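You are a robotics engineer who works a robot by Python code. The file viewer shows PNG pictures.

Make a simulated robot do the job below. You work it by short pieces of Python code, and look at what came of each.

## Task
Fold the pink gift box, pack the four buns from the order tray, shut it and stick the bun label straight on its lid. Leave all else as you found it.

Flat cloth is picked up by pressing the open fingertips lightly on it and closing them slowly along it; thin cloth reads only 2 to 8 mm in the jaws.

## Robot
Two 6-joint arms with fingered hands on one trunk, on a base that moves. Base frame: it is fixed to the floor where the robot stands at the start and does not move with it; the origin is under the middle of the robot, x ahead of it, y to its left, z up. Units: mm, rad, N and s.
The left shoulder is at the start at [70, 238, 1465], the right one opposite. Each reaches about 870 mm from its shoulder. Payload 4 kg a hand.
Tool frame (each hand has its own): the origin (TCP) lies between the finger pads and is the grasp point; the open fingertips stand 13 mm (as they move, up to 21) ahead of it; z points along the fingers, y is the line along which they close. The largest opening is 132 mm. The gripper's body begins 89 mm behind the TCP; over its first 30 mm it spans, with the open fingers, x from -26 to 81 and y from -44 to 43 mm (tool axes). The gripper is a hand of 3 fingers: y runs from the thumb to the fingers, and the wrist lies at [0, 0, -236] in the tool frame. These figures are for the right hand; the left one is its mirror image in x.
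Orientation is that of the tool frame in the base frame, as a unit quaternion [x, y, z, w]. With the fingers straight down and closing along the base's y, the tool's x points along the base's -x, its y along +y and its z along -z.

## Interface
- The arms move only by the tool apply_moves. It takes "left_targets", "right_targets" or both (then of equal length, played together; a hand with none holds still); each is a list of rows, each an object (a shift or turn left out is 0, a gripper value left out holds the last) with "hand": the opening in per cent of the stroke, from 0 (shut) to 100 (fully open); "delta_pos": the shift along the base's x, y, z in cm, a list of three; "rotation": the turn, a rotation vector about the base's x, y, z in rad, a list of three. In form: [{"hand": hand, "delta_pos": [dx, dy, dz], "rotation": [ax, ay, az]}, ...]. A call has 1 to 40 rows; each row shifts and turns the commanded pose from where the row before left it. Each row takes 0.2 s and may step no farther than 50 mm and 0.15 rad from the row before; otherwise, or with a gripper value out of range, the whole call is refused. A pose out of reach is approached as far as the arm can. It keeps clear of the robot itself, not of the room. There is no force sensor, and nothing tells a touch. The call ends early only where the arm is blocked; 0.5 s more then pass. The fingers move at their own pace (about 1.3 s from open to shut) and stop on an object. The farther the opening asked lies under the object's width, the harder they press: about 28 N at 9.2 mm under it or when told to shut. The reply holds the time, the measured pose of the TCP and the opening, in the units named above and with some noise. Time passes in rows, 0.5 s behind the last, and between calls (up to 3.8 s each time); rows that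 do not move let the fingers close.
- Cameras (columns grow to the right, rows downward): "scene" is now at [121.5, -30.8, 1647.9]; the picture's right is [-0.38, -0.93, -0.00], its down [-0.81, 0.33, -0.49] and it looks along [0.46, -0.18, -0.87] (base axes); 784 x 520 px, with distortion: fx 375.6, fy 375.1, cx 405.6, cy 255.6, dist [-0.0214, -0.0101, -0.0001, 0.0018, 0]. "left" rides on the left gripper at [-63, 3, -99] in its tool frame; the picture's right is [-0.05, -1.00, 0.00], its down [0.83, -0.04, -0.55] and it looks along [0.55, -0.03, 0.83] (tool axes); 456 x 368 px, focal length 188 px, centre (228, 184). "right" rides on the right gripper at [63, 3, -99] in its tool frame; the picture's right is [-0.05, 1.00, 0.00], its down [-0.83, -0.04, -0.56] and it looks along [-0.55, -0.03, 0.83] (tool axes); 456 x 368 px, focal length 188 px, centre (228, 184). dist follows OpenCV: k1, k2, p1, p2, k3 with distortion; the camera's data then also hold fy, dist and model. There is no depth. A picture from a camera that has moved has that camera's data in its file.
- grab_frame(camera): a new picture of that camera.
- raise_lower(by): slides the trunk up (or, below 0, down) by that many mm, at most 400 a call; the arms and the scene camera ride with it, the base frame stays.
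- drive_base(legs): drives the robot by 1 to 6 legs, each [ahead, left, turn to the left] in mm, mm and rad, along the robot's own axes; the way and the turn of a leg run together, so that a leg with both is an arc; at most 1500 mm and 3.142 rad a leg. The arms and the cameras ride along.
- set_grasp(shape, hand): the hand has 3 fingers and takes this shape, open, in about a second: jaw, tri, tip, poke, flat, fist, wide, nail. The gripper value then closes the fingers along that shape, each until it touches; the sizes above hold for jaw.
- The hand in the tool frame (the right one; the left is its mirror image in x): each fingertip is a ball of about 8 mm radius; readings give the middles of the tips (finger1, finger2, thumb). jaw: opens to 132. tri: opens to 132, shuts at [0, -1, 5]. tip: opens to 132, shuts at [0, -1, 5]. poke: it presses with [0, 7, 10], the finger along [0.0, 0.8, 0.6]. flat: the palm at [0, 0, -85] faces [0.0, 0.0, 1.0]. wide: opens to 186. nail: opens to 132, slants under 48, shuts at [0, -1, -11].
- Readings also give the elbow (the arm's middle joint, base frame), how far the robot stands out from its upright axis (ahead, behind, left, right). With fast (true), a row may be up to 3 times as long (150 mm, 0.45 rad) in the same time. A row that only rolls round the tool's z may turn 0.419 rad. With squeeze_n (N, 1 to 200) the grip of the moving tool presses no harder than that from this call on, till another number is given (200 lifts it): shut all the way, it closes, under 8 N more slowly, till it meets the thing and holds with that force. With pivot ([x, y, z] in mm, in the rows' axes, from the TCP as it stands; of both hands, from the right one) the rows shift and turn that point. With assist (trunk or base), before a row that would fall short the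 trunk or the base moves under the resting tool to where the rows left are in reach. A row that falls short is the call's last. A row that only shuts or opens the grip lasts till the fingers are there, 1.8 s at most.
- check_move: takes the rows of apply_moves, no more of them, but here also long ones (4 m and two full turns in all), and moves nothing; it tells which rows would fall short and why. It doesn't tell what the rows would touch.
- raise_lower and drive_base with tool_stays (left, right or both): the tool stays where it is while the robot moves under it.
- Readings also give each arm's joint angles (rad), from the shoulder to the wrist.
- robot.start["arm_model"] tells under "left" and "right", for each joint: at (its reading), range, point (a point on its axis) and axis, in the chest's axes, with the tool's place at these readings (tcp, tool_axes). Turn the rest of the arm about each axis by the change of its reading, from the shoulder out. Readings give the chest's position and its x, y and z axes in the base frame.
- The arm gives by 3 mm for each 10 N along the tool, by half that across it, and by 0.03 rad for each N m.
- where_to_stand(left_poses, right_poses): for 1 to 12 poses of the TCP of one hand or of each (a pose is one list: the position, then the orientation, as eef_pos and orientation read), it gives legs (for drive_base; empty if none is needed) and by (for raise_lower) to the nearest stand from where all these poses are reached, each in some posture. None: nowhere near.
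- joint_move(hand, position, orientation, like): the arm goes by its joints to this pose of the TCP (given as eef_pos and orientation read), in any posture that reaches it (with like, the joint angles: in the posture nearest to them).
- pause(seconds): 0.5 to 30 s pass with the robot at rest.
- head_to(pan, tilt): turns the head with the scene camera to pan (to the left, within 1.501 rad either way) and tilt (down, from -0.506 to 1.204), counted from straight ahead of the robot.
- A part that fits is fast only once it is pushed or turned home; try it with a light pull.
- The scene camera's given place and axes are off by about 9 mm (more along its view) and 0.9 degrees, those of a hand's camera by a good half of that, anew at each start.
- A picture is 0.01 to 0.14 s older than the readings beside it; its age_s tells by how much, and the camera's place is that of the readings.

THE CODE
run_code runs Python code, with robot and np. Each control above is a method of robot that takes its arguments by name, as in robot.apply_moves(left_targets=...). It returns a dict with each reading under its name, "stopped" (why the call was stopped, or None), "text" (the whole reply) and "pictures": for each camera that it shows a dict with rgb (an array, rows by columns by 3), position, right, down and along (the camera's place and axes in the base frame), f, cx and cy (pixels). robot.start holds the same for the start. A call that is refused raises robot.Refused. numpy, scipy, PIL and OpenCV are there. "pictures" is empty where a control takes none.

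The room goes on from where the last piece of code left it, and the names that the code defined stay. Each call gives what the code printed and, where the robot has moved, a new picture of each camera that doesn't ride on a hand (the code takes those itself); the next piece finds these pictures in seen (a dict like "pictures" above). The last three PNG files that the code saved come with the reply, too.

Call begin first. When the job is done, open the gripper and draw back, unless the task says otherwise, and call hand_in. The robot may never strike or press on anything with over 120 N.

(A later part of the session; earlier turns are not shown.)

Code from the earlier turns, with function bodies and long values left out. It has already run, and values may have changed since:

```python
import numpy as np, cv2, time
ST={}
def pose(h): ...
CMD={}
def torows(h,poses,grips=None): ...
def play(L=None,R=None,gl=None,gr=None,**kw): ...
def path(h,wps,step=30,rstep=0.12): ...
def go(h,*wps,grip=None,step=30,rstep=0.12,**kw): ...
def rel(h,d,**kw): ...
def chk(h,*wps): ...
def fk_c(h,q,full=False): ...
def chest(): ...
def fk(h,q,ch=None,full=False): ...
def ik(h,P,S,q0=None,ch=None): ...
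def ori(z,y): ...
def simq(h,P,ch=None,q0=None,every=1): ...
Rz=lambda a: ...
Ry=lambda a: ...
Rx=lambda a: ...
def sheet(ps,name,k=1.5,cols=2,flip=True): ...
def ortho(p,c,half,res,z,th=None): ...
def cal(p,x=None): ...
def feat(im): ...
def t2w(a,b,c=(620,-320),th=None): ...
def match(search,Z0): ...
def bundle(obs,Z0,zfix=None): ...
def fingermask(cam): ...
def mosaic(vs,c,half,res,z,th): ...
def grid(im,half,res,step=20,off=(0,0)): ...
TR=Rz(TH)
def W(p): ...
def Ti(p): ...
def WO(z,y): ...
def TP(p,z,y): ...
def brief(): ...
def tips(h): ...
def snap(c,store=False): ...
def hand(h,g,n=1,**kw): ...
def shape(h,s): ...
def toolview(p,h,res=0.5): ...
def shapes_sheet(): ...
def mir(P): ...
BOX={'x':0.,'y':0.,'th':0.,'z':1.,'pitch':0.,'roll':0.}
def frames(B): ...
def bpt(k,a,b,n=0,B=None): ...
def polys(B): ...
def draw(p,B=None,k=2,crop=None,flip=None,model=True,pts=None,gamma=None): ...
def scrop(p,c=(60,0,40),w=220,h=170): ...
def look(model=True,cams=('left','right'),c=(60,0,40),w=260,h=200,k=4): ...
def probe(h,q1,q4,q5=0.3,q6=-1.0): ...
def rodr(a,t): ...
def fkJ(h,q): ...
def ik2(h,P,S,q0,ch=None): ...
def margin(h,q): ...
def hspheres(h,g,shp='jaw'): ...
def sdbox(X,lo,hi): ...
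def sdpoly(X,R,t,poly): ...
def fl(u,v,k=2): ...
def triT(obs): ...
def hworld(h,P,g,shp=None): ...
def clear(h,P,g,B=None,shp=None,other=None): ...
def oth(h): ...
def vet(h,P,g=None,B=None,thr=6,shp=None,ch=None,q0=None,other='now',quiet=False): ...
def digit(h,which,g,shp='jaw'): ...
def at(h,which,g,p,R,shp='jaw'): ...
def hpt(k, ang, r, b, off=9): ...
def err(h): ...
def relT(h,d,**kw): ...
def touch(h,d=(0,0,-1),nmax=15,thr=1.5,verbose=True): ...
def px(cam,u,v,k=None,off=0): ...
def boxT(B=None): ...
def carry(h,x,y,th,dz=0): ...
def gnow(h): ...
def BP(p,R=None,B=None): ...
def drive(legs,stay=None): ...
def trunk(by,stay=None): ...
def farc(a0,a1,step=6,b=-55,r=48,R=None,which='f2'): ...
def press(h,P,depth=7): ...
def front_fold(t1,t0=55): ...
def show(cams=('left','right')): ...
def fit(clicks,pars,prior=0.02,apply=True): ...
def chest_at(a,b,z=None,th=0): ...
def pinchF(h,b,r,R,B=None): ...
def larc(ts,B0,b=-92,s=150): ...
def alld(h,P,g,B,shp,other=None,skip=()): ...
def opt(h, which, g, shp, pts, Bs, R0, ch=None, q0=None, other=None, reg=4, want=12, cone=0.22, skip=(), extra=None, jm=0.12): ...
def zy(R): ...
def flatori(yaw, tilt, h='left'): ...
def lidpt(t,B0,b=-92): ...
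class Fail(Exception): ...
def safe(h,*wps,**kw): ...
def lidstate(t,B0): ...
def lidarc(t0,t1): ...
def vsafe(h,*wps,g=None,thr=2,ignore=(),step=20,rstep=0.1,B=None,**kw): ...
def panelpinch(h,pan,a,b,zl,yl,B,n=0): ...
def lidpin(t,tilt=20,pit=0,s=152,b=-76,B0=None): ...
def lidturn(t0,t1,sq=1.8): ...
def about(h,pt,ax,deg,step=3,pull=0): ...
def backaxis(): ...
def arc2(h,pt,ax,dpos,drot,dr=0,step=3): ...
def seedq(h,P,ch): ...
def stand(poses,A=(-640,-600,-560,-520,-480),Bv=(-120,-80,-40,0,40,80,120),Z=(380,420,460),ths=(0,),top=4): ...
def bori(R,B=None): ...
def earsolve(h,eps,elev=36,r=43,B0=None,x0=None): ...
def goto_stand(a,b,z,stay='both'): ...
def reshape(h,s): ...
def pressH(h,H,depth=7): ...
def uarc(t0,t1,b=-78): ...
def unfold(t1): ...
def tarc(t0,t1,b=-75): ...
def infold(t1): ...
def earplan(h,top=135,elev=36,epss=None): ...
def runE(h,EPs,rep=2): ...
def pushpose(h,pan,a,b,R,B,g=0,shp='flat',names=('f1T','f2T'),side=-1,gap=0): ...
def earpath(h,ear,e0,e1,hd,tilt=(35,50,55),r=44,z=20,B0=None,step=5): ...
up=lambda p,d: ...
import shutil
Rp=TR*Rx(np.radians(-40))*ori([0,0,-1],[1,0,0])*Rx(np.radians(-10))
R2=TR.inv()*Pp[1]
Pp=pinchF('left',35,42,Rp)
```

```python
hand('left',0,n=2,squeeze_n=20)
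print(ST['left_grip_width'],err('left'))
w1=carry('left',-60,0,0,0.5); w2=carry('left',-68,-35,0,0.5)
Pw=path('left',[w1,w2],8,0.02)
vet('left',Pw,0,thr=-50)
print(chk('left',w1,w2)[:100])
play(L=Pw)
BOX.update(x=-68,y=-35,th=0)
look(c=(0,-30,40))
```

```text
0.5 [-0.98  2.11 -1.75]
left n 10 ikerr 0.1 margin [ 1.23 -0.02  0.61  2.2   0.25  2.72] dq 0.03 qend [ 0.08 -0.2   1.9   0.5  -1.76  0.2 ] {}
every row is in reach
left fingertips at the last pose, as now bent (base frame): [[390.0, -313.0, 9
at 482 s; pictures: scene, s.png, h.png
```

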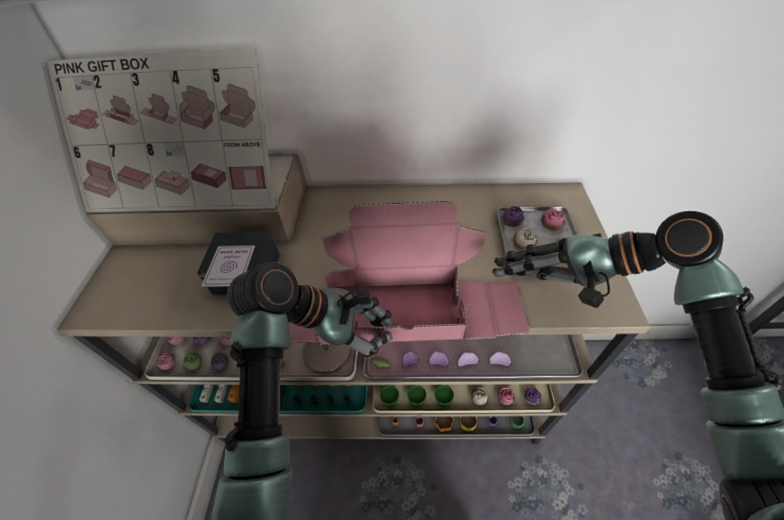

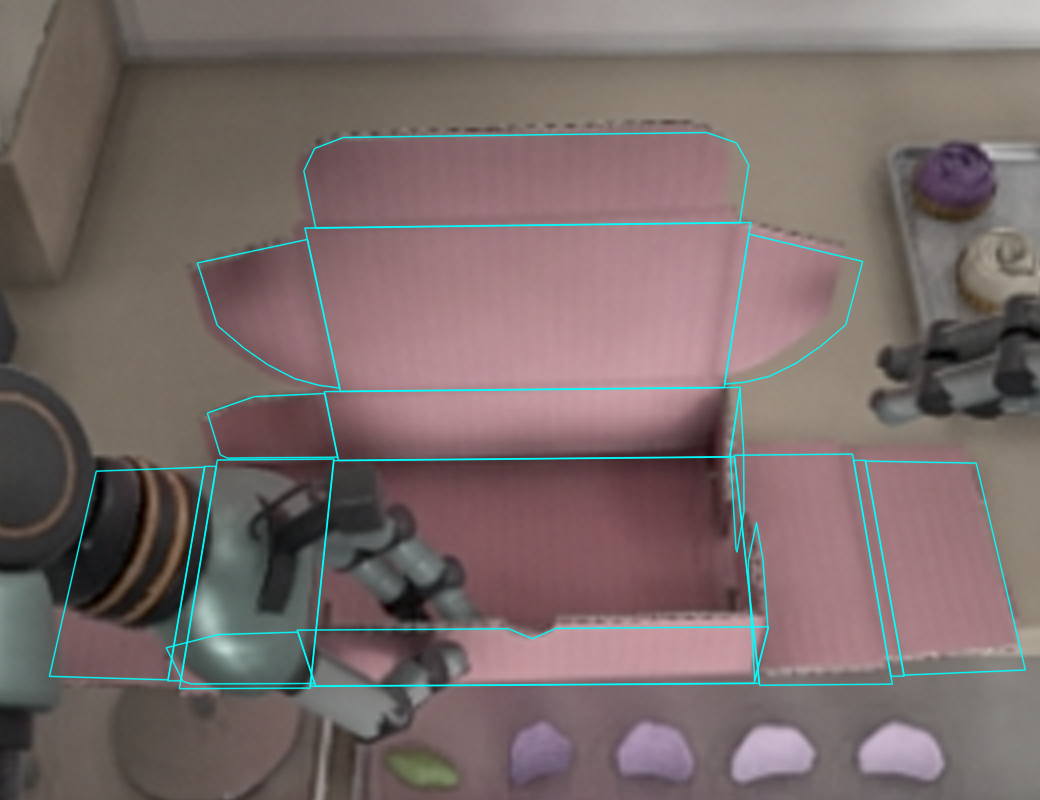

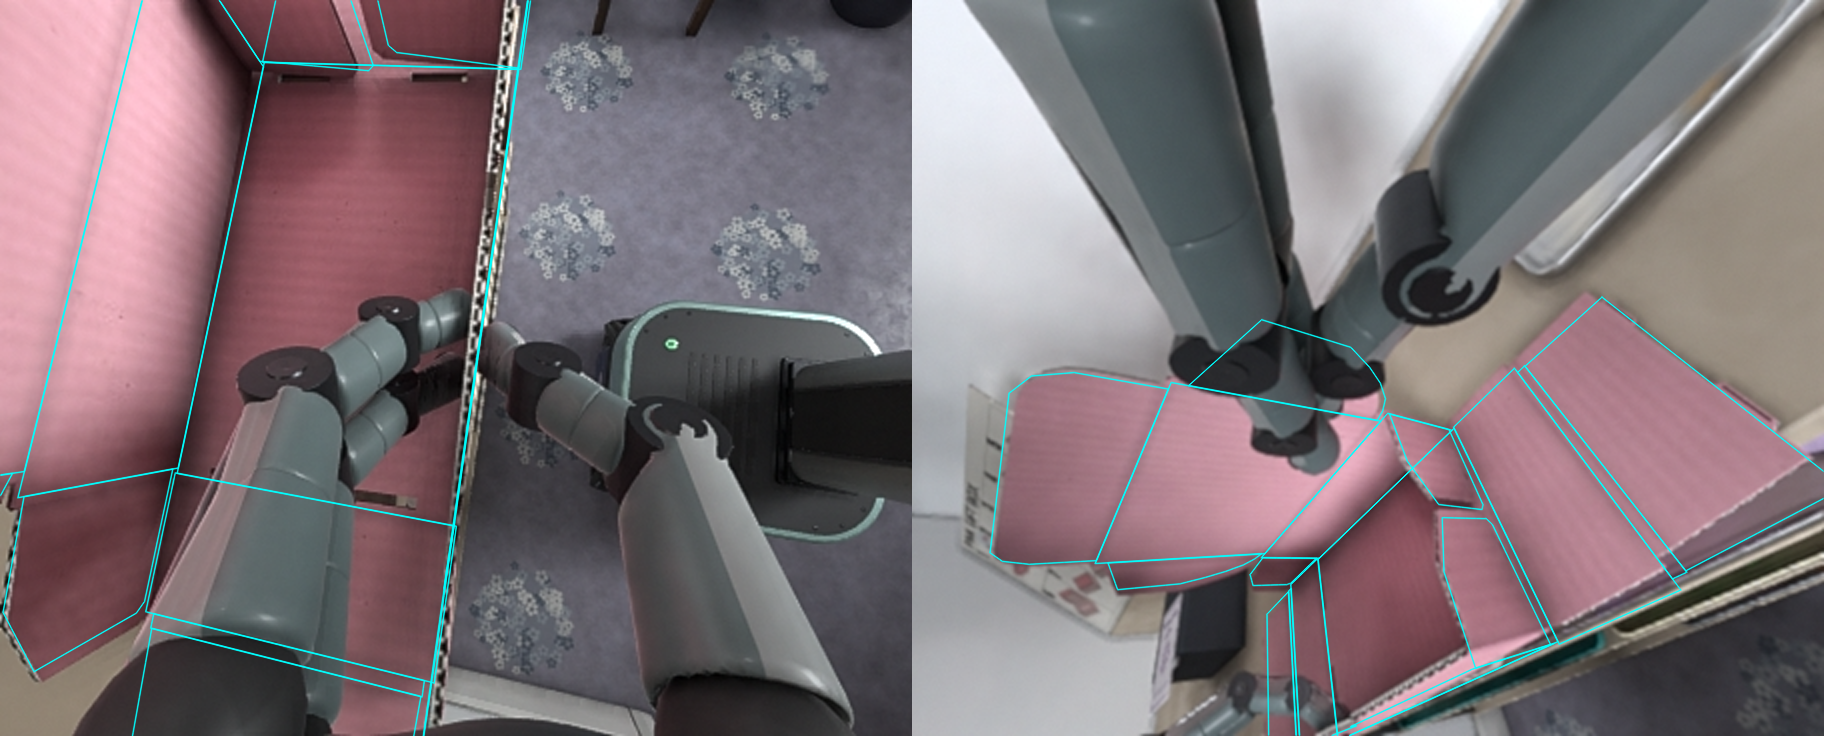

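```python
fit([('scene','iR',-58.5,-224.8,1008,650),('scene','iR',58.5,-224.8,962,446),('scene','F',-113,0,529,634),('scene','F',-123,-100.3,757,617),('scene','wR',224,-142,845,245),('scene','wL',224,142,190,265),('right','iR',58.5,-224.8,1588,292),('right','sR',-65,-163,1668,580)],['x','y','th','F'])
w1=carry('left',-69,-35,-0.3,0)
print(chk('left',w1)[:50])
go('left',w1,step=3,rstep=0.01)
hand('left',28,n=2,squeeze_n=200)
BOX.update(x=-69,y=-35,th=0)
vsafe('left',up(CMD['left'],[-3,30,45]),up(CMD['left'],[-10,80,110]),thr=-2)
look(c=(0,-30,40))
```

```text
{'x': -66.7, 'y': -31.8, 'th': 1.2, 'F': 86.7} res [3.1 1.9 0.3 1.4 2.6 0.9 2.7 1.2]
every row is in reach
left fingertips at the last 
left n 8 ikerr 0.0 margin [1.26 0.01 0.4  1.92 0.07 2.45] dq 0.07 qend [ 0.24  0.17  2.11  0.94 -1.94  0.55] {}
at 487 s; pictures: scene, s.png, h.png
```

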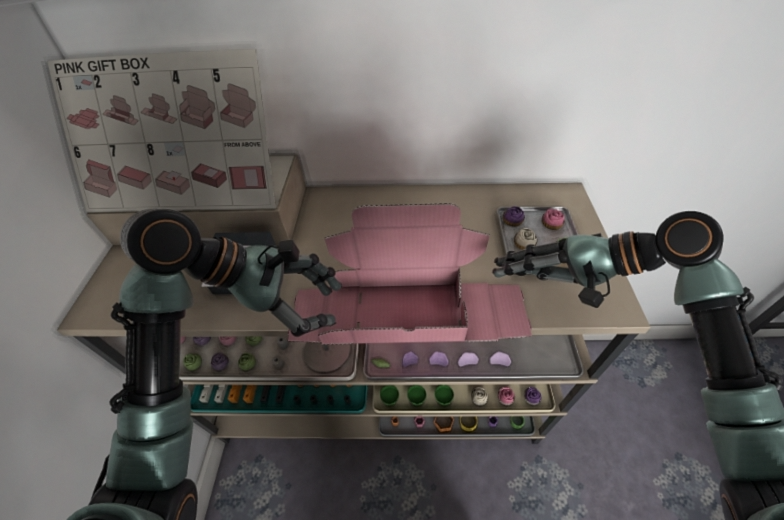

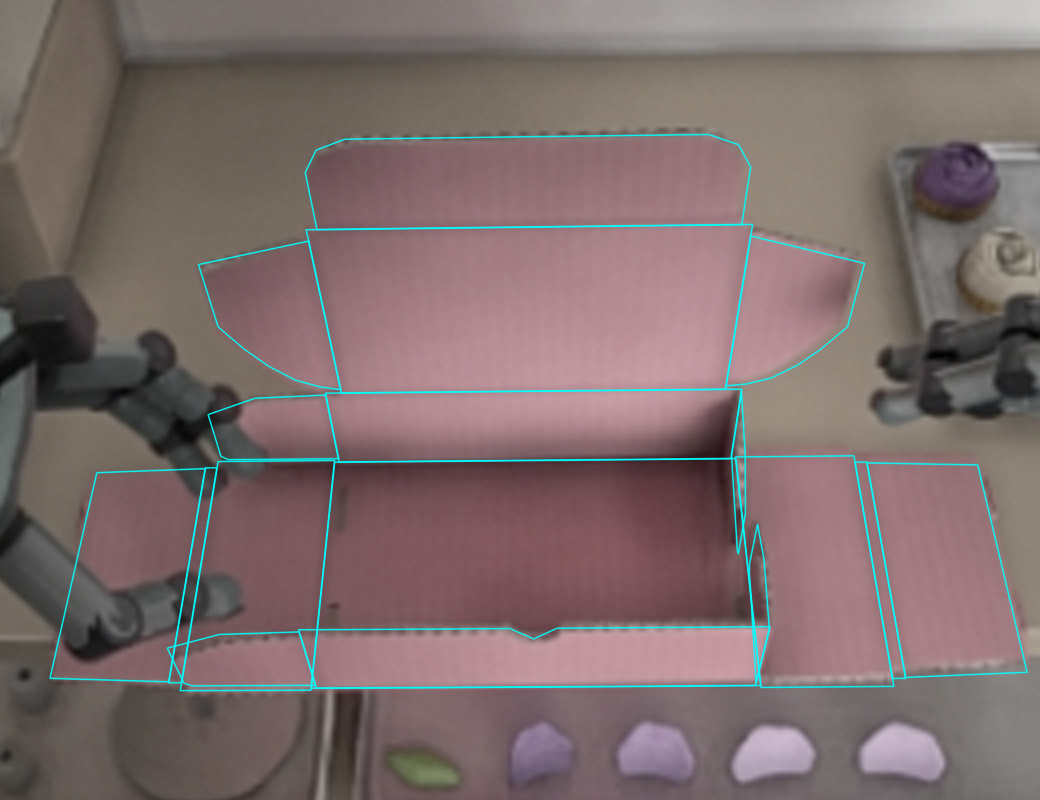

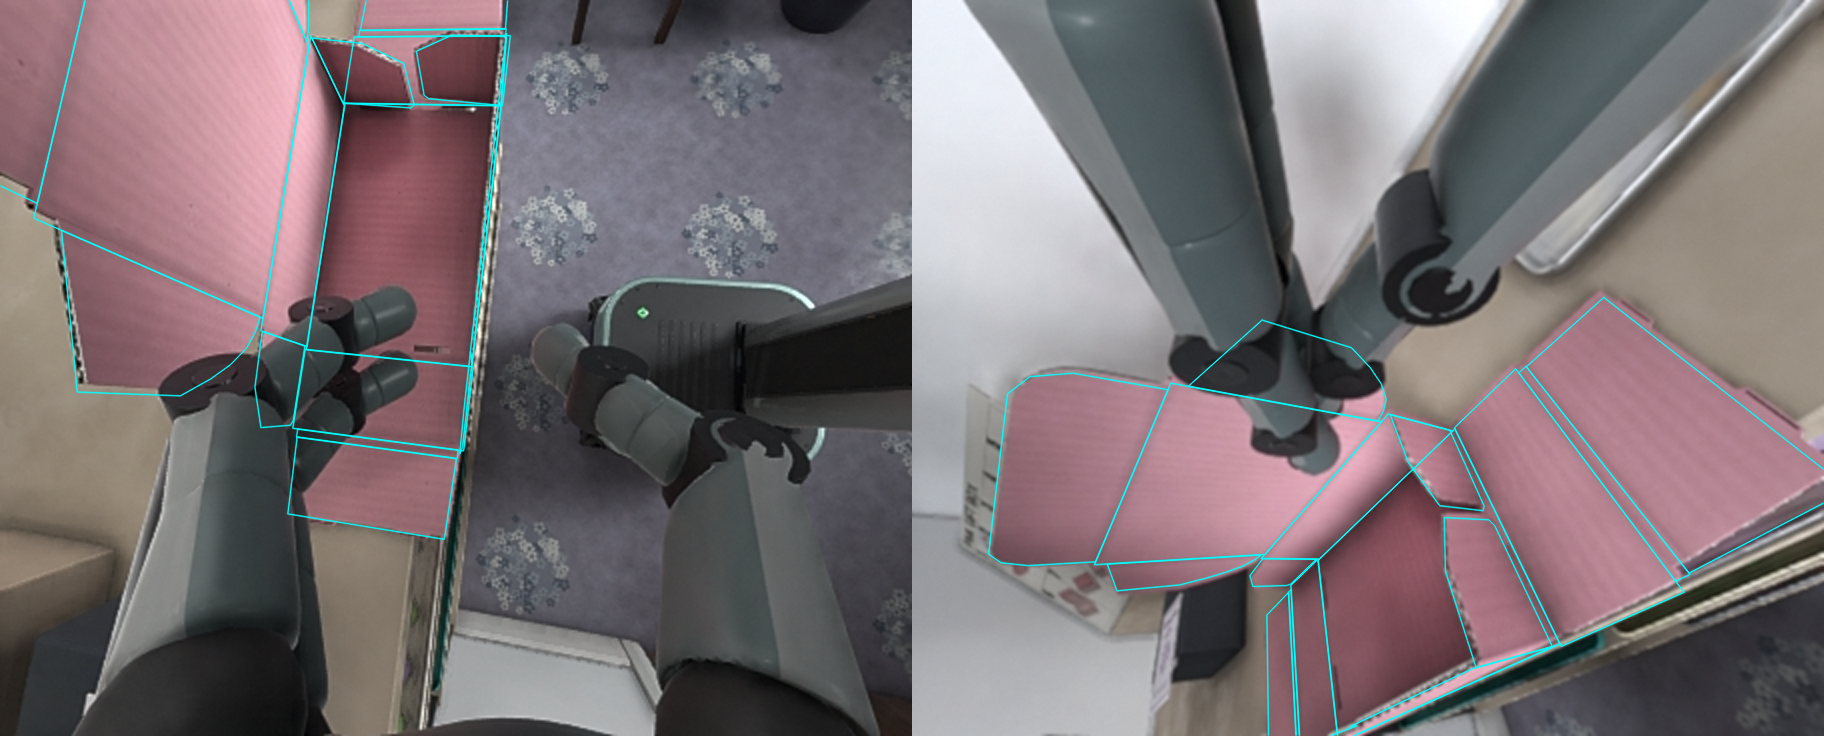

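```python
fit([('scene','iR',-58.5,-224.8,1022,660),('scene','iR',58.5,-224.8,975,457),('scene','F',-113,0,533,637),('scene','F',-123,-100.3,766,624),('scene','wR',224,-142,858,256),('scene','wL',224,142,199,265),('scene','iL',-58.5,224.8,50,680),('left','iL',58.5,224.8,288,513),('left','iL',-58.5,224.8,443,538),('right','iR',58.5,-224.8,1600,291),('right','sR',-65,-163,1677,585)],['x','y','th','F','sR'])
PB_,BsB=earpath('left','eBL',-3,133,[-84,-86,-86],tilt=(35,50,55),r=44)
PF_,BsF=earpath('left','eFL',-8,134,[-50,-78,-88],tilt=(55,55,55),r=38)
for yaw in (75,85):
  for tl in (40,46):
    H=at('right','ff',0,BP([12,10,9]),bori(flatori(yaw,tl)),'flat')
    print(yaw,tl,{k:v for k,v in clear('right',H,0,shp='flat').items() if v[0]<15})
H=at('right','ff',0,BP([12,10,9]),bori(flatori(80,45)),'flat')
print(stand([('right',H),('left',PB_[0]),('left',PB_[-1]),('left',PF_[0]),('left',PF_[-1])],A=(-700,-670,-640,-610,-580),Bv=(-80,-60,-40,-20,0,20),Z=(400,440,480)))
```

```text
{'x': -67.5, 'y': -34.8, 'th': 0.4, 'F': 85.8, 'sR': 1.1} res [1.5 0.3 0.2 0.9 1.2 0.7 0.6 0.7 0.4 2.  0.4]
75 40 {'table': (1.0000000000000018, 'f1T'), 'base': (-1.161943919265103, 'f1T'), 'F': (8.757374968276334, 'cam'), 'eFR': (-3.9003867035445445, 'thP'), 'eBR': (11.07313408556632, 'thP')}
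75 46 {'table': (1.0000000000000018, 'f1T'), 'base': (-1.161943919265103, 'f1T'), 'F': (0.6346897719891018, 'cam'), 'eFR': (-14.12267029278525, 'palm'), 'eBR': (6.5560566292330975, 'palm')}
85 40 {'table': (1.0000000000000018, 'f1T'), 'base': (-1.168707575160533, 'f1T'), 'F': (7.3968854599901555, 'cam'), 'eFR': (0.479686857375869, 'thP'), 'eBR': (-1.5524318832688007, 'thP')}
85 46 {'table': (1.0000000000000018, 'f1T'), 'base': (-1.1687075751605338, 'f1T'), 'F': (-2.687810602750659, 'cam'), 'eFR': (-5.4286951635600715, 'palm'), 'eBR': (-6.916793486996102, 'thP')}
[(0.36, -640, 20, 440, 0), (0.36, -640, 20, 400, 0), (0.35, -610, 20, 480, 0), (0.35, -610, 20, 440, 0)]
at 487 s; pictures: none, as the robot has not moved
```

```python
for yaw in (80,88):
  for tl in (33,37):
   for bb in (20,30):
    H=at('right','ff',0,BP([8,bb,9]),bori(flatori(yaw,tl)),'flat')
    c=clear('right',H,0,B=dict(BOX,eBL=140,eFL=140),shp='flat',other=hworld('left',PB_[-1],0,'flat'))
    print(yaw,tl,bb,{k:(round(v[0]),v[1]) for k,v in c.items() if v[0]<18 and k not in('table','base')})
H=at('right','ff',0,BP([8,25,9]),bori(flatori(82,36)),'flat')
print(stand([('right',H),('left',PB_[0]),('left',PB_[-1]),('left',PF_[0]),('left',PF_[-1])],A=(-670,-640,-610,-580),Bv=(-20,0,20,40,60),Z=(400,440,480)))
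```

```text
80 33 20 {'eFR': (15, 'thP')}
80 33 30 {'eBL': (18, 'f2T')}
80 37 20 {'F': (12, 'cam'), 'eFR': (7, 'palm'), 'eBR': (14, 'thP')}
80 37 30 {'F': (12, 'cam'), 'eFR': (12, 'palm'), 'eBL': (18, 'f2T')}
88 33 20 {'eFR': (18, 'thP'), 'eBR': (15, 'thP'), 'wR': (17, 'wrist')}
88 33 30 {'eBL': (16, 'f2T'), 'wR': (17, 'wj'), 'tuck': (15, 'wj')}
88 37 20 {'F': (12, 'cam'), 'eFR': (11, 'thP'), 'eBR': (7, 'thP'), 'wR': (14, 'wj')}
88 37 30 {'F': (12, 'cam'), 'eFR': (17, 'palm'), 'eBL': (16, 'f2T'), 'eBR': (14, 'palm'), 'wR': (12, 'wj')}
[(0.27, -640, 40, 440, 0), (0.26, -610, 40, 480, 0), (0.25, -640, 40, 400, 0), (0.24, -610, 40, 440, 0)]
at 487 s; pictures: none, as the robot has not moved
```

```python
vsafe('left',(W([-130,130,175]),bori(flatori(-75,42))))
goto_stand(-635,20,438)
reshape('left','flat')
H=at('right','ff',0,BP([8,25,9]),bori(flatori(84,35)),'flat')
vsafe('right',(W([-90,-130,150]),bori(flatori(84,45))),up(H,[-15,-20,95]),up(H,[0,0,10]))
brief()
look(c=(0,-30,40))
```

```text
left n 14 ikerr 0.1 margin [1.39 0.37 0.41 1.68 0.08 2.25] dq 0.1 qend [ 0.28  0.42  2.05  1.18 -1.81 -0.75] {}
chest [-635.   20.  439.] [-116.6, -236.1, -0.08]
right n 15 ikerr 0.0 margin [1.53 0.13 0.9  1.47 0.1  1.66] dq 0.1 qend [ 0.49 -0.08  1.3   0.53 -1.68 -1.34] {}
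l [-129.7  130.8  174.9] z [ 0.18 -0.64 -0.74] y [ 0.19 -0.72  0.67] w 0.0 err [-0.9  0.7 -0.1] 0.0 j [ 0.39  0.09  1.95  0.87 -1.95 -0.84]
r [-62.5 -37.9  17.2] z [ 0.05  0.58 -0.82] y [0.08 0.81 0.58] w 0.0 err [-0.1  0.9 -1. ] 0.006 j [ 0.48 -0.09  1.32  0.53 -1.69 -1.33]
at 500 s; pictures: scene, s.png, h.png
```

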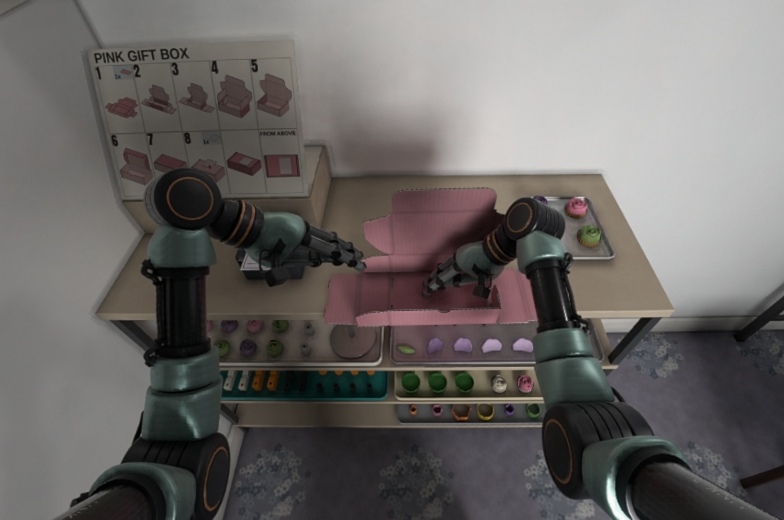

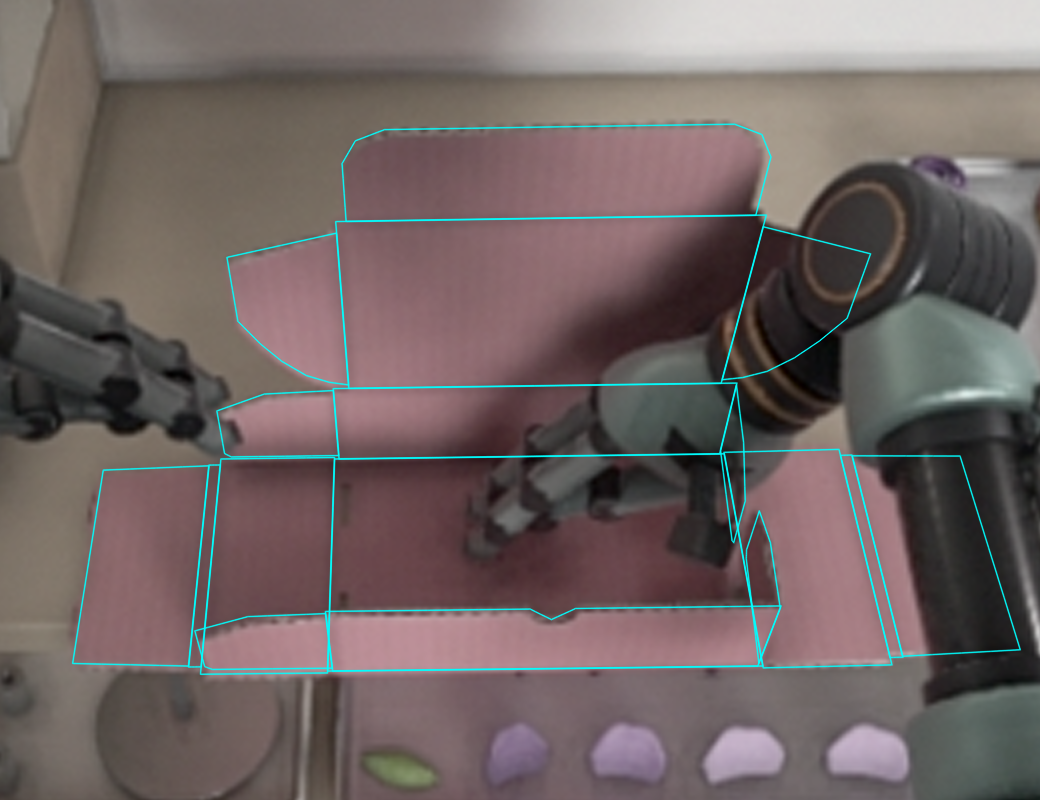

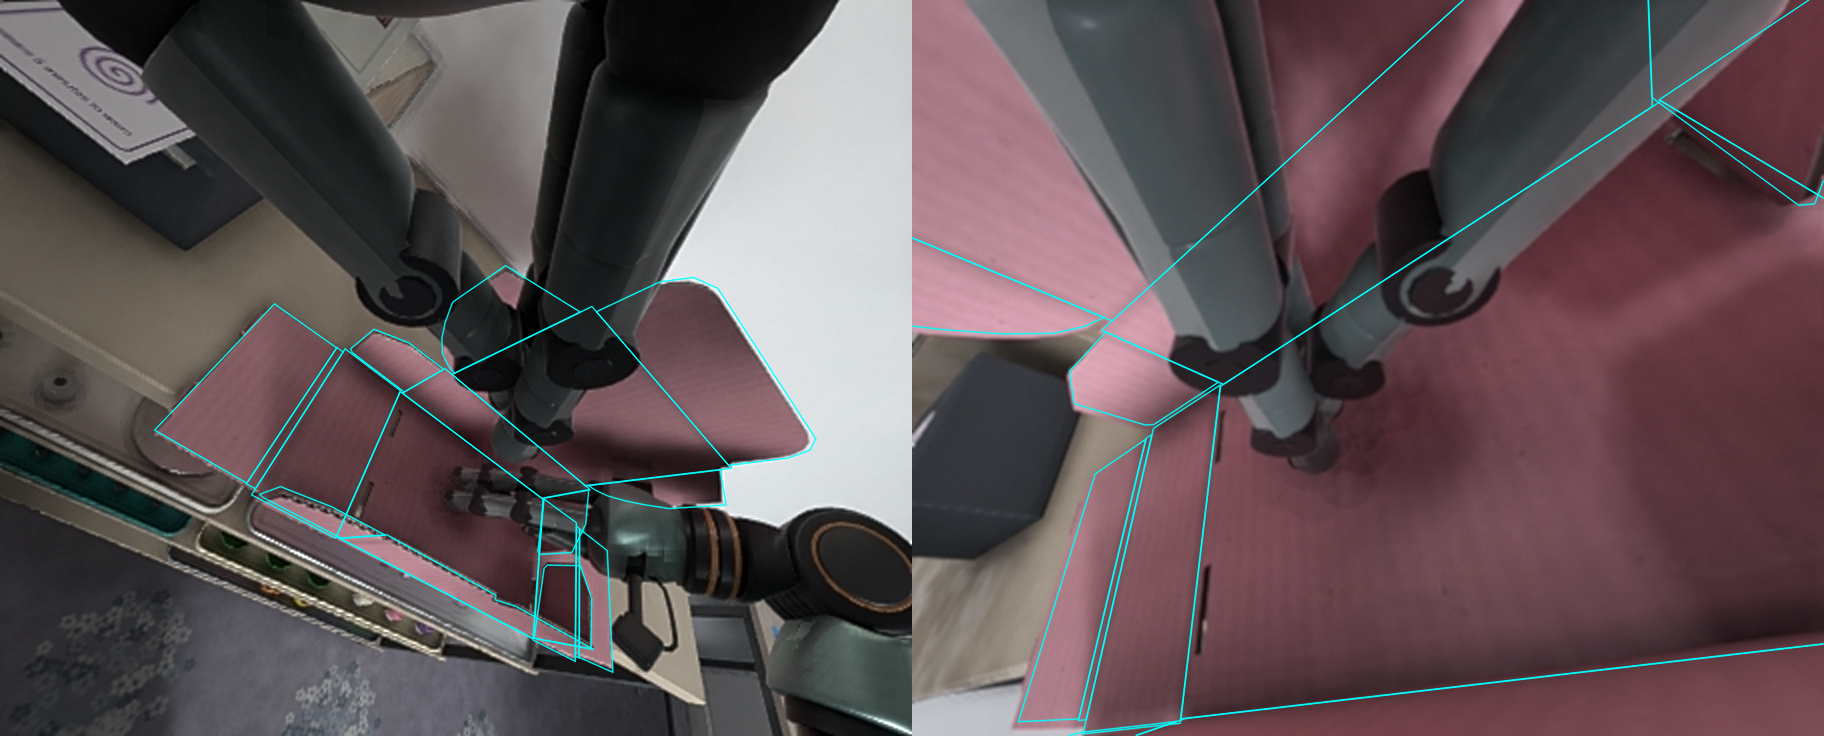

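```python
pressH('right',H,depth=4.5)
PB_,BsB=earpath('left','eBL',-6,131,[-86,-86,-86],tilt=(35,50,55),r=44)
vet('left',PB_,0,B=BsB)
wps=[up(PB_[0],[-50,45,130]),up(PB_[0],[8,45,110]),up(PB_[0],[12,25,50]),up(PB_[0],[6,3,4]),PB_[0]]
vet('left',path('left',wps,15,0.1),0,thr=10)
print(err('right'),tips('right'))
```

```text
press [-0.1  1.1  4.9] [ 8.7  9.4 19.5]
left n 29 ikerr 0.1 margin [1.69 0.26 0.29 1.91 0.42 1.45] dq 0.04 qend [ 0.55  0.01  1.01  0.95 -1.51 -1.54] {'eBL': (-0.4, 'f1D', 2), 'disp': (1.2, 'palm', 9)}
left n 23 ikerr 0.2 margin [1.59 0.3  0.23 2.01 0.05 1.44] dq 0.11 qend [ 0.88  0.01  0.64  0.62 -1.5  -1.55] {'eBL': (3.1, 'f1M', 22)}
[-0.07  1.05  4.93] [[-71.53  -8.65   8.71]
 [-47.45 -10.05   9.43]
 [-60.42 -18.21  19.54]]
at 503 s; pictures: scene
```

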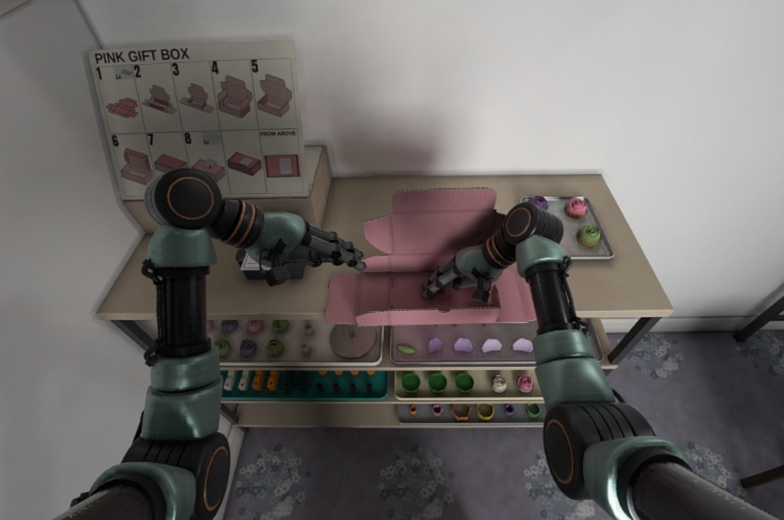

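```python
for t in ((33,42,52),(30,40,50),(28,40,50),(28,36,48),(25,38,48)):
    PB_,BsB=earpath('left','eBL',-6,131,[-86,-84,-86],tilt=t,r=44)
    print(t,end=' ');vet('left',PB_,0,B=BsB,thr=20)
```

```text
(33, 42, 52) left n 29 ikerr 0.1 margin [1.67 0.24 0.32 1.98 0.38 1.47] dq 0.04 qend [ 0.54 -0.01  1.06  0.88 -1.53 -1.5 ] {'table': (11.7, 'f1T', 25), 'eBL': (-0.4, 'f1D', 2), 'sL': (9.8, 'f1T', 21), 'disp': (11.1, 'palm', 8), 'pL': (16.1, 'f2T', 9), 'base': (9.8, 'f1T', 27)}
(30, 40, 50) left n 29 ikerr 0.1 margin [1.68 0.22 0.34 2.03 0.36 1.5 ] dq 0.04 qend [ 0.54 -0.02  1.08  0.83 -1.55 -1.48] {'table': (11.7, 'f1T', 25), 'eBL': (-0.4, 'f1D', 2), 'sL': (9.8, 'f1T', 21), 'pL': (16.1, 'f2T', 9), 'disp': (16.9, 'palm', 9), 'base': (9.8, 'f1T', 27)}
(28, 40, 50) left n 29 ikerr 0.1 margin [1.68 0.22 0.35 2.03 0.36 1.52] dq 0.04 qend [ 0.54 -0.02  1.08  0.83 -1.55 -1.48] {'table': (11.7, 'f1T', 25), 'eBL': (-0.4, 'f1D', 2), 'sL': (9.8, 'f1T', 21), 'pL': (16.1, 'f2T', 9), 'disp': (19.6, 'palm', 9), 'base': (9.8, 'f1T', 27)}
(28, 36, 48) left n 29 ikerr 0.1 margin [1.68 0.2  0.35 2.08 0.34 1.52] dq 0.04 qend [ 0.54 -0.03  1.1   0.79 -1.56 -1.46] {'table': (11.7, 'f1T', 25), 'eBL': (-0.4, 'f1D', 2), 'sL': (9.8, 'f1T', 21), 'pL': (16.1, 'f2T', 9), 'base': (9.8, 'f1T', 27)}
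(25, 38, 48) left n 29 ikerr 0.1 margin [1.68 0.21 0.37 2.07 0.34 1.54] dq 0.04 qend [ 0.54 -0.03  1.1   0.79 -1.56 -1.46] {'table': (11.7, 'f1T', 25), 'eBL': (-0.4, 'f1D', 2), 'sL': (9.8, 'f1T', 21), 'pL': (16.1, 'f2T', 9), 'base': (9.8, 'f1T', 27)}
at 503 s; pictures: none, as the robot has not moved
```

```python
PB_,BsB=earpath('left','eBL',-6,131,[-86,-84,-86],tilt=(31,40,52),r=44)
wps=[up(PB_[0],[-50,45,120]),up(PB_[0],[8,45,105]),up(PB_[0],[12,22,50]),up(PB_[0],[6,3,4]),PB_[0]]
vsafe('left',*wps,step=15)
print(chk('left',*PB_)[:40])
play(L=PB_[:16])
print(err('left'),err('right'),[round(b['eBL']) for b in BsB])
BOX['eBL']=BsB[15]['eBL']
look(c=(0,-30,40))
```

```text
left n 21 ikerr 0.2 margin [1.59 0.3  0.27 2.02 0.03 1.48] dq 0.13 qend [ 0.88 -0.01  0.68  0.53 -1.52 -1.51] {'eBL': (3.2, 'f1M', 20)}
every row is in reach
left fingertips at
[-0.33 -0.42 -1.11] [0.12 1.17 4.93] [0, 0, 4, 9, 14, 18, 23, 28, 33, 38, 43, 48, 53, 58, 62, 67, 72, 77, 82, 87, 92, 97, 102, 107, 111, 116, 121, 126, 131]
at 512 s; pictures: scene, s.png, h.png
```

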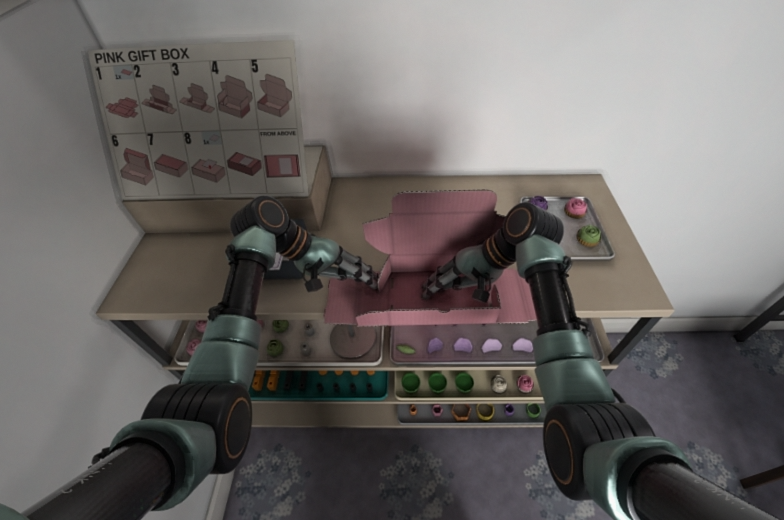

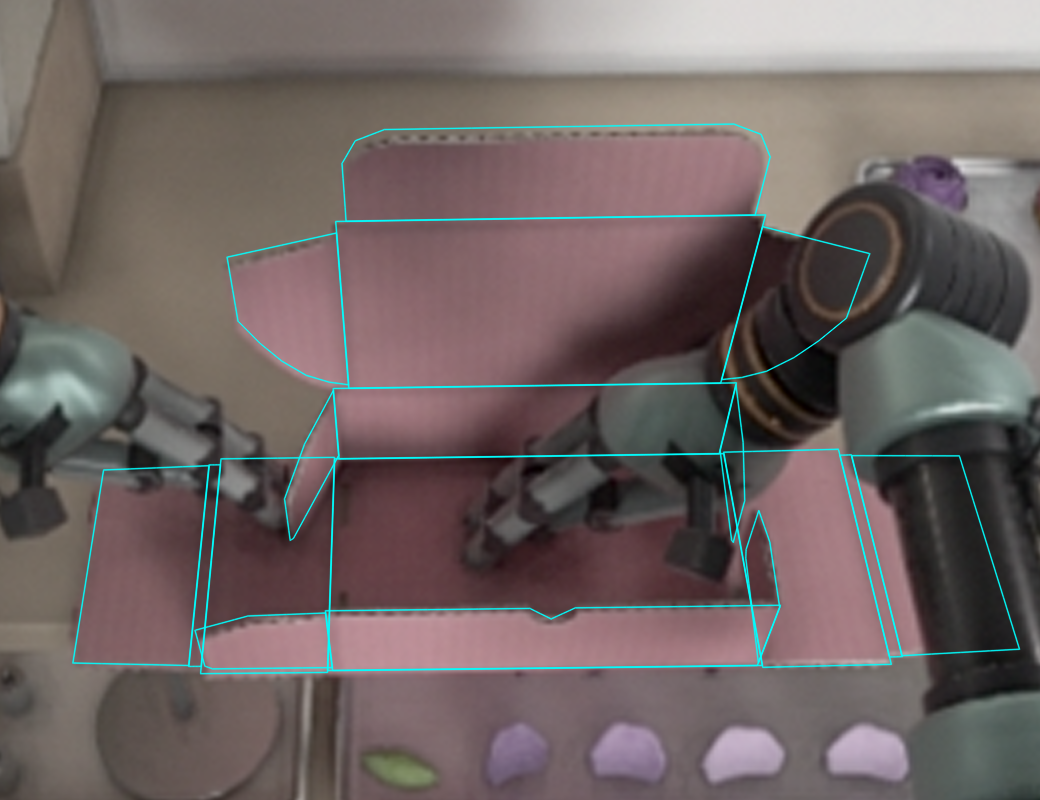

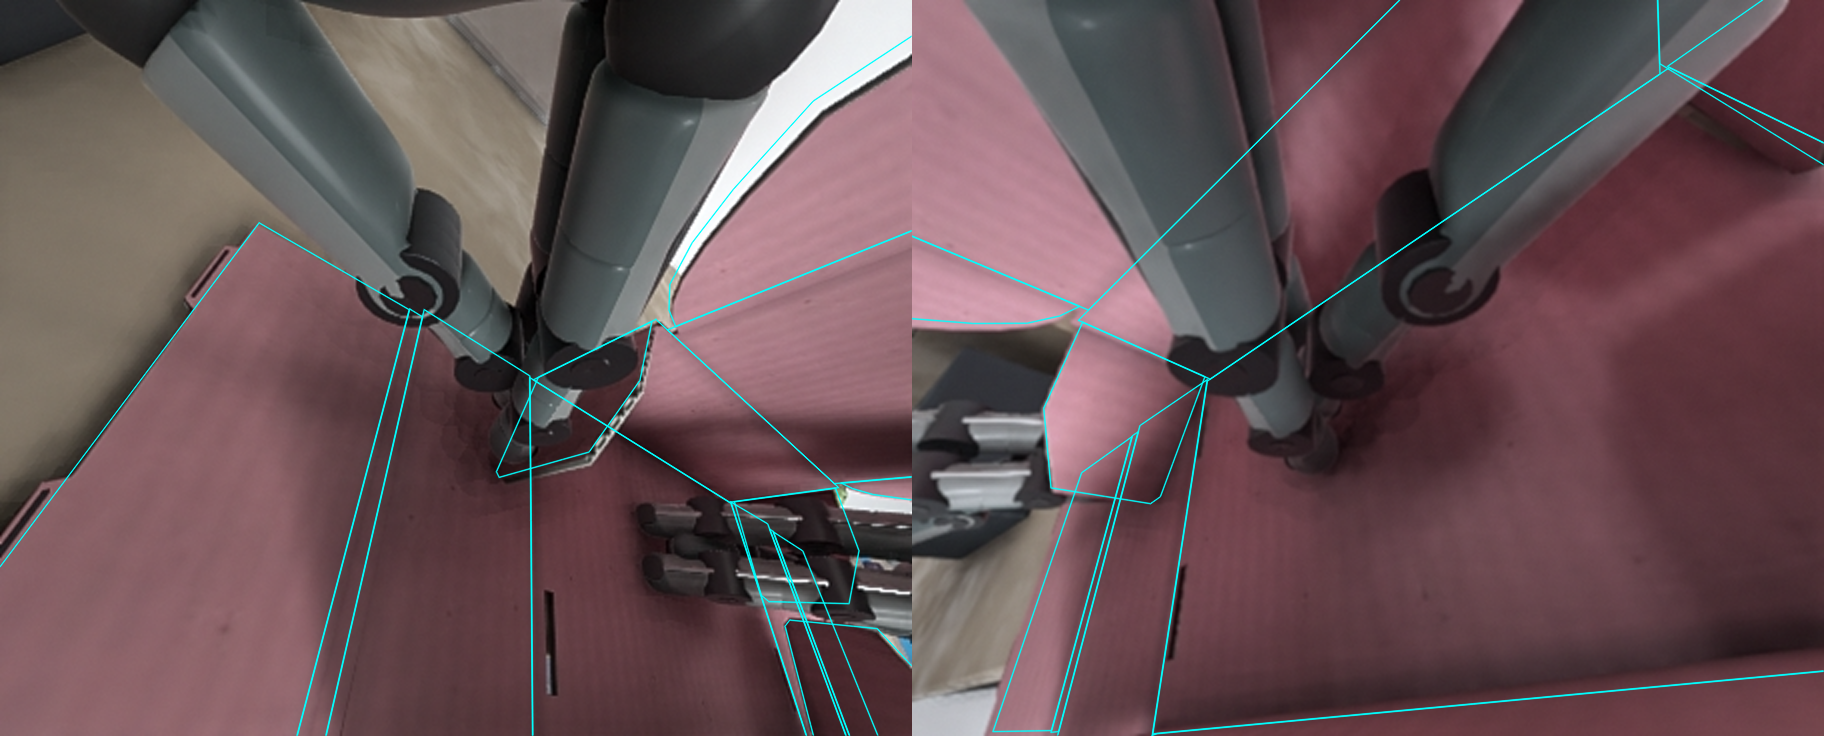

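```python
play(L=PB_[16:])
print(err('left'),err('right'))
BOX['eBL']=133
look(c=(0,-30,40),cams=())
shutil.copy('s.png','s0.png')
play(L=PB_[14:28][::-1])
BOX['eBL']=90
look(c=(0,-30,40))
```

```text
[-0.24  0.13 -1.18] [-0.08  1.15  5.03]
at 519 s; pictures: scene, s0.png, s.png, h.png
```

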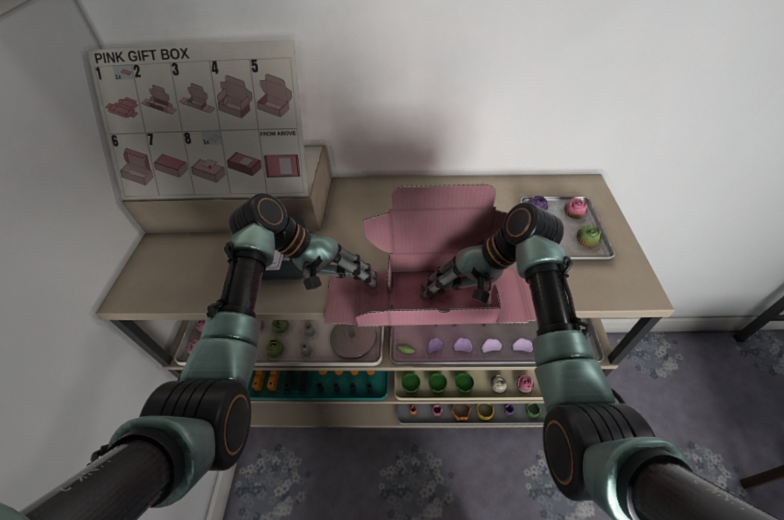

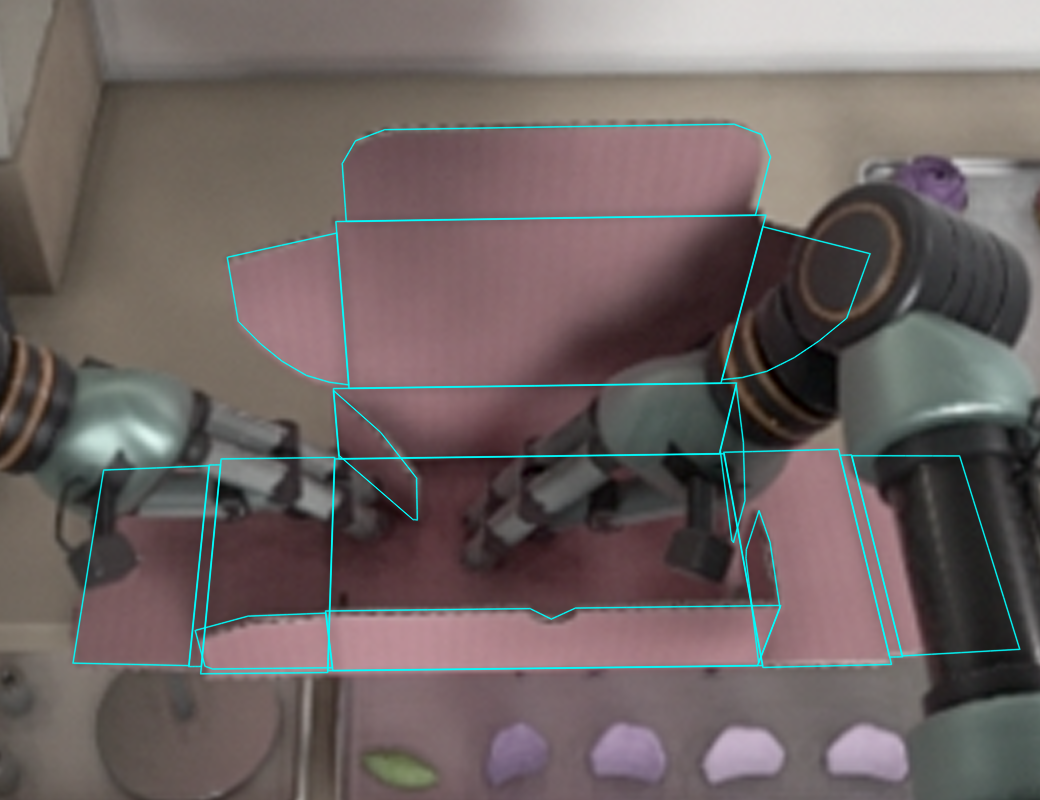

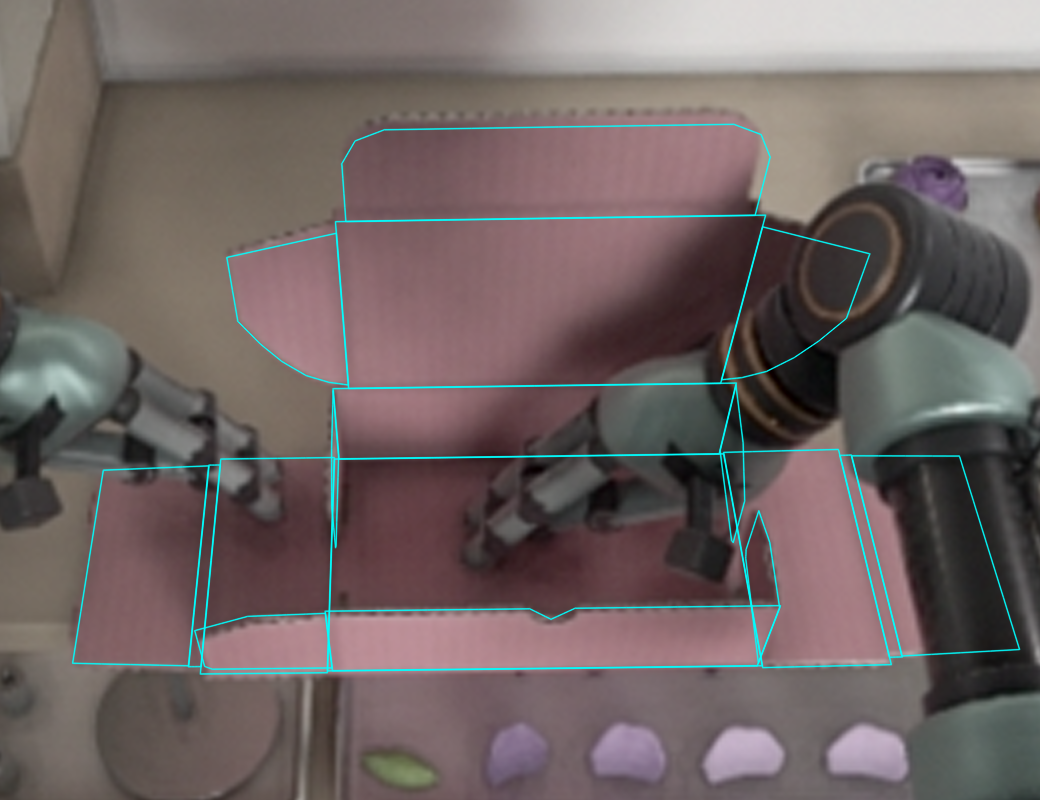

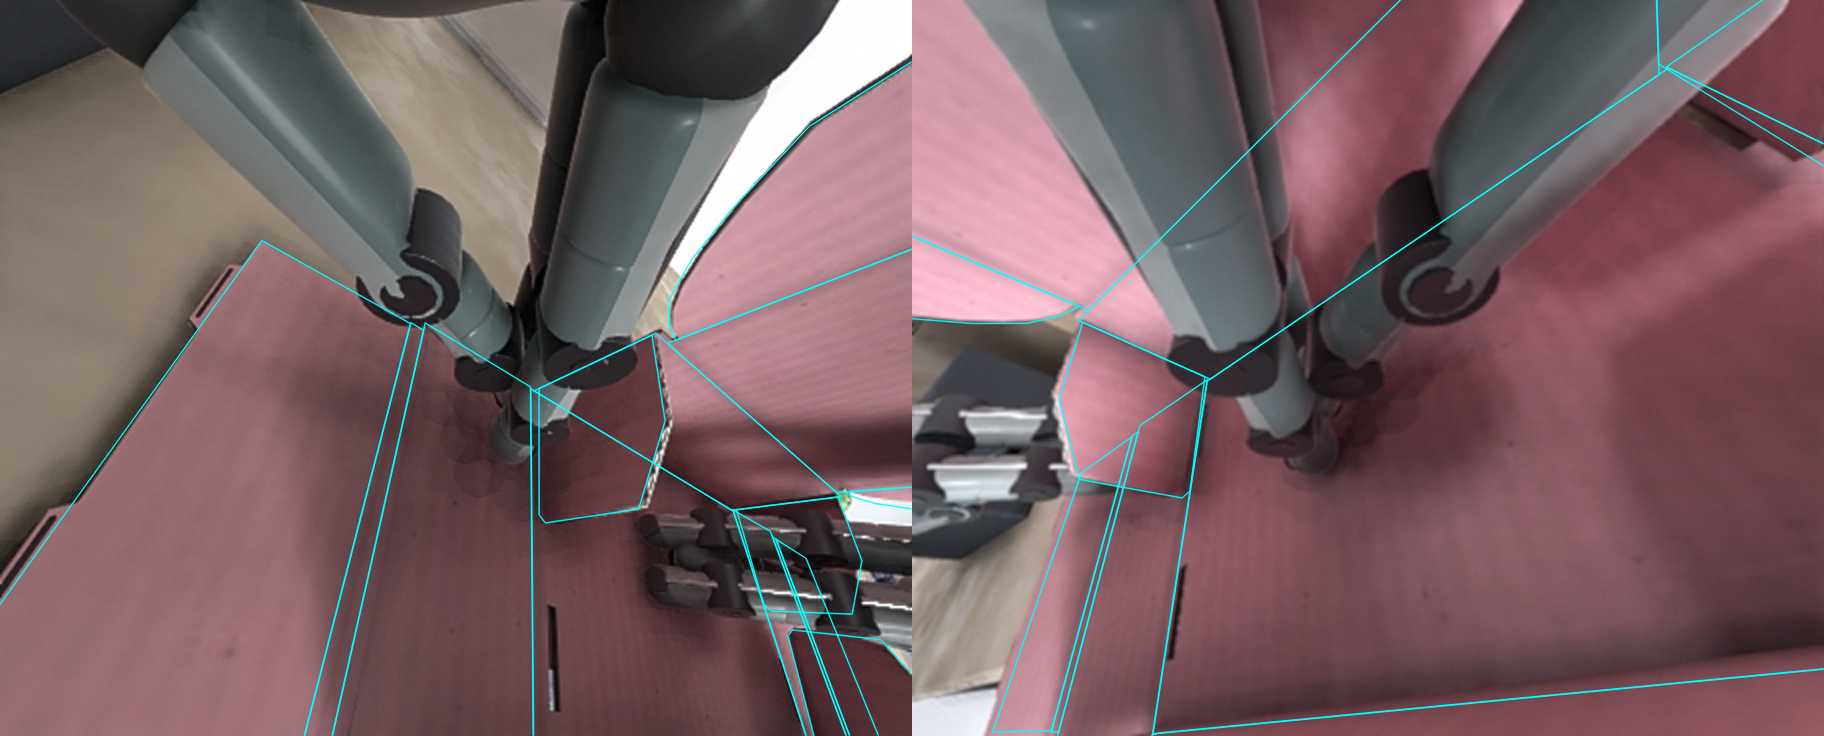

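```python
fit([('scene','wL',224,142,226,251),('scene','lid',246.5,92.5,335,210),('scene','tuck',301,-70,730,110),('right','eBL',106,160.3,1075,472),('right','eBL',119,135,1055,395)],['B','eBL'])
PF_,BsF=earpath('left','eFL',-8,135,[-50,-78,-88],tilt=(55,55,55),r=38)
vet('left',PF_,0,B=BsF,thr=10)
wps=[up(CMD['left'],[-5,15,70]),up(PF_[0],[-15,25,80]),up(PF_[0],[-15,5,5]),PF_[0]]
vsafe('left',*wps,step=18)
print(chk('left',*PF_)[:40])
play(L=PF_[:17])
print(err('left'),err('right'),[round(b['eFL']) for b in BsF])
BOX['eFL']=BsF[16]['eFL']
look(c=(0,-30,40))
```

```text
{'B': 89.7, 'eBL': 90.4} res [0.7 0.4 0.3 0.7 1.4]
left n 30 ikerr 0.2 margin [0.91 0.2  0.53 1.86 0.41 1.51] dq 0.03 qend [ 0.39  0.01  1.25  0.97 -1.59 -1.49] {'eFL': (0.0, 'f2T', 2), 'eBL': (7.9, 'f2D', 26)}
left n 19 ikerr 0.0 margin [0.87 0.2  0.29 2.   0.2  1.63] dq 0.14 qend [-0.24  0.02  1.98  0.78 -1.13 -0.98] {}
every row is in reach
left fingertips at
[-0.39 -1.51  0.22] [-0.11  1.45  5.03] [0, 0, 2, 7, 12, 17, 22, 27, 31, 36, 41, 46, 51, 56, 61, 66, 71, 76, 81, 86, 91, 96, 100, 105, 110, 115, 120, 125, 130, 135]
at 527 s; pictures: scene, s.png, h.png
```

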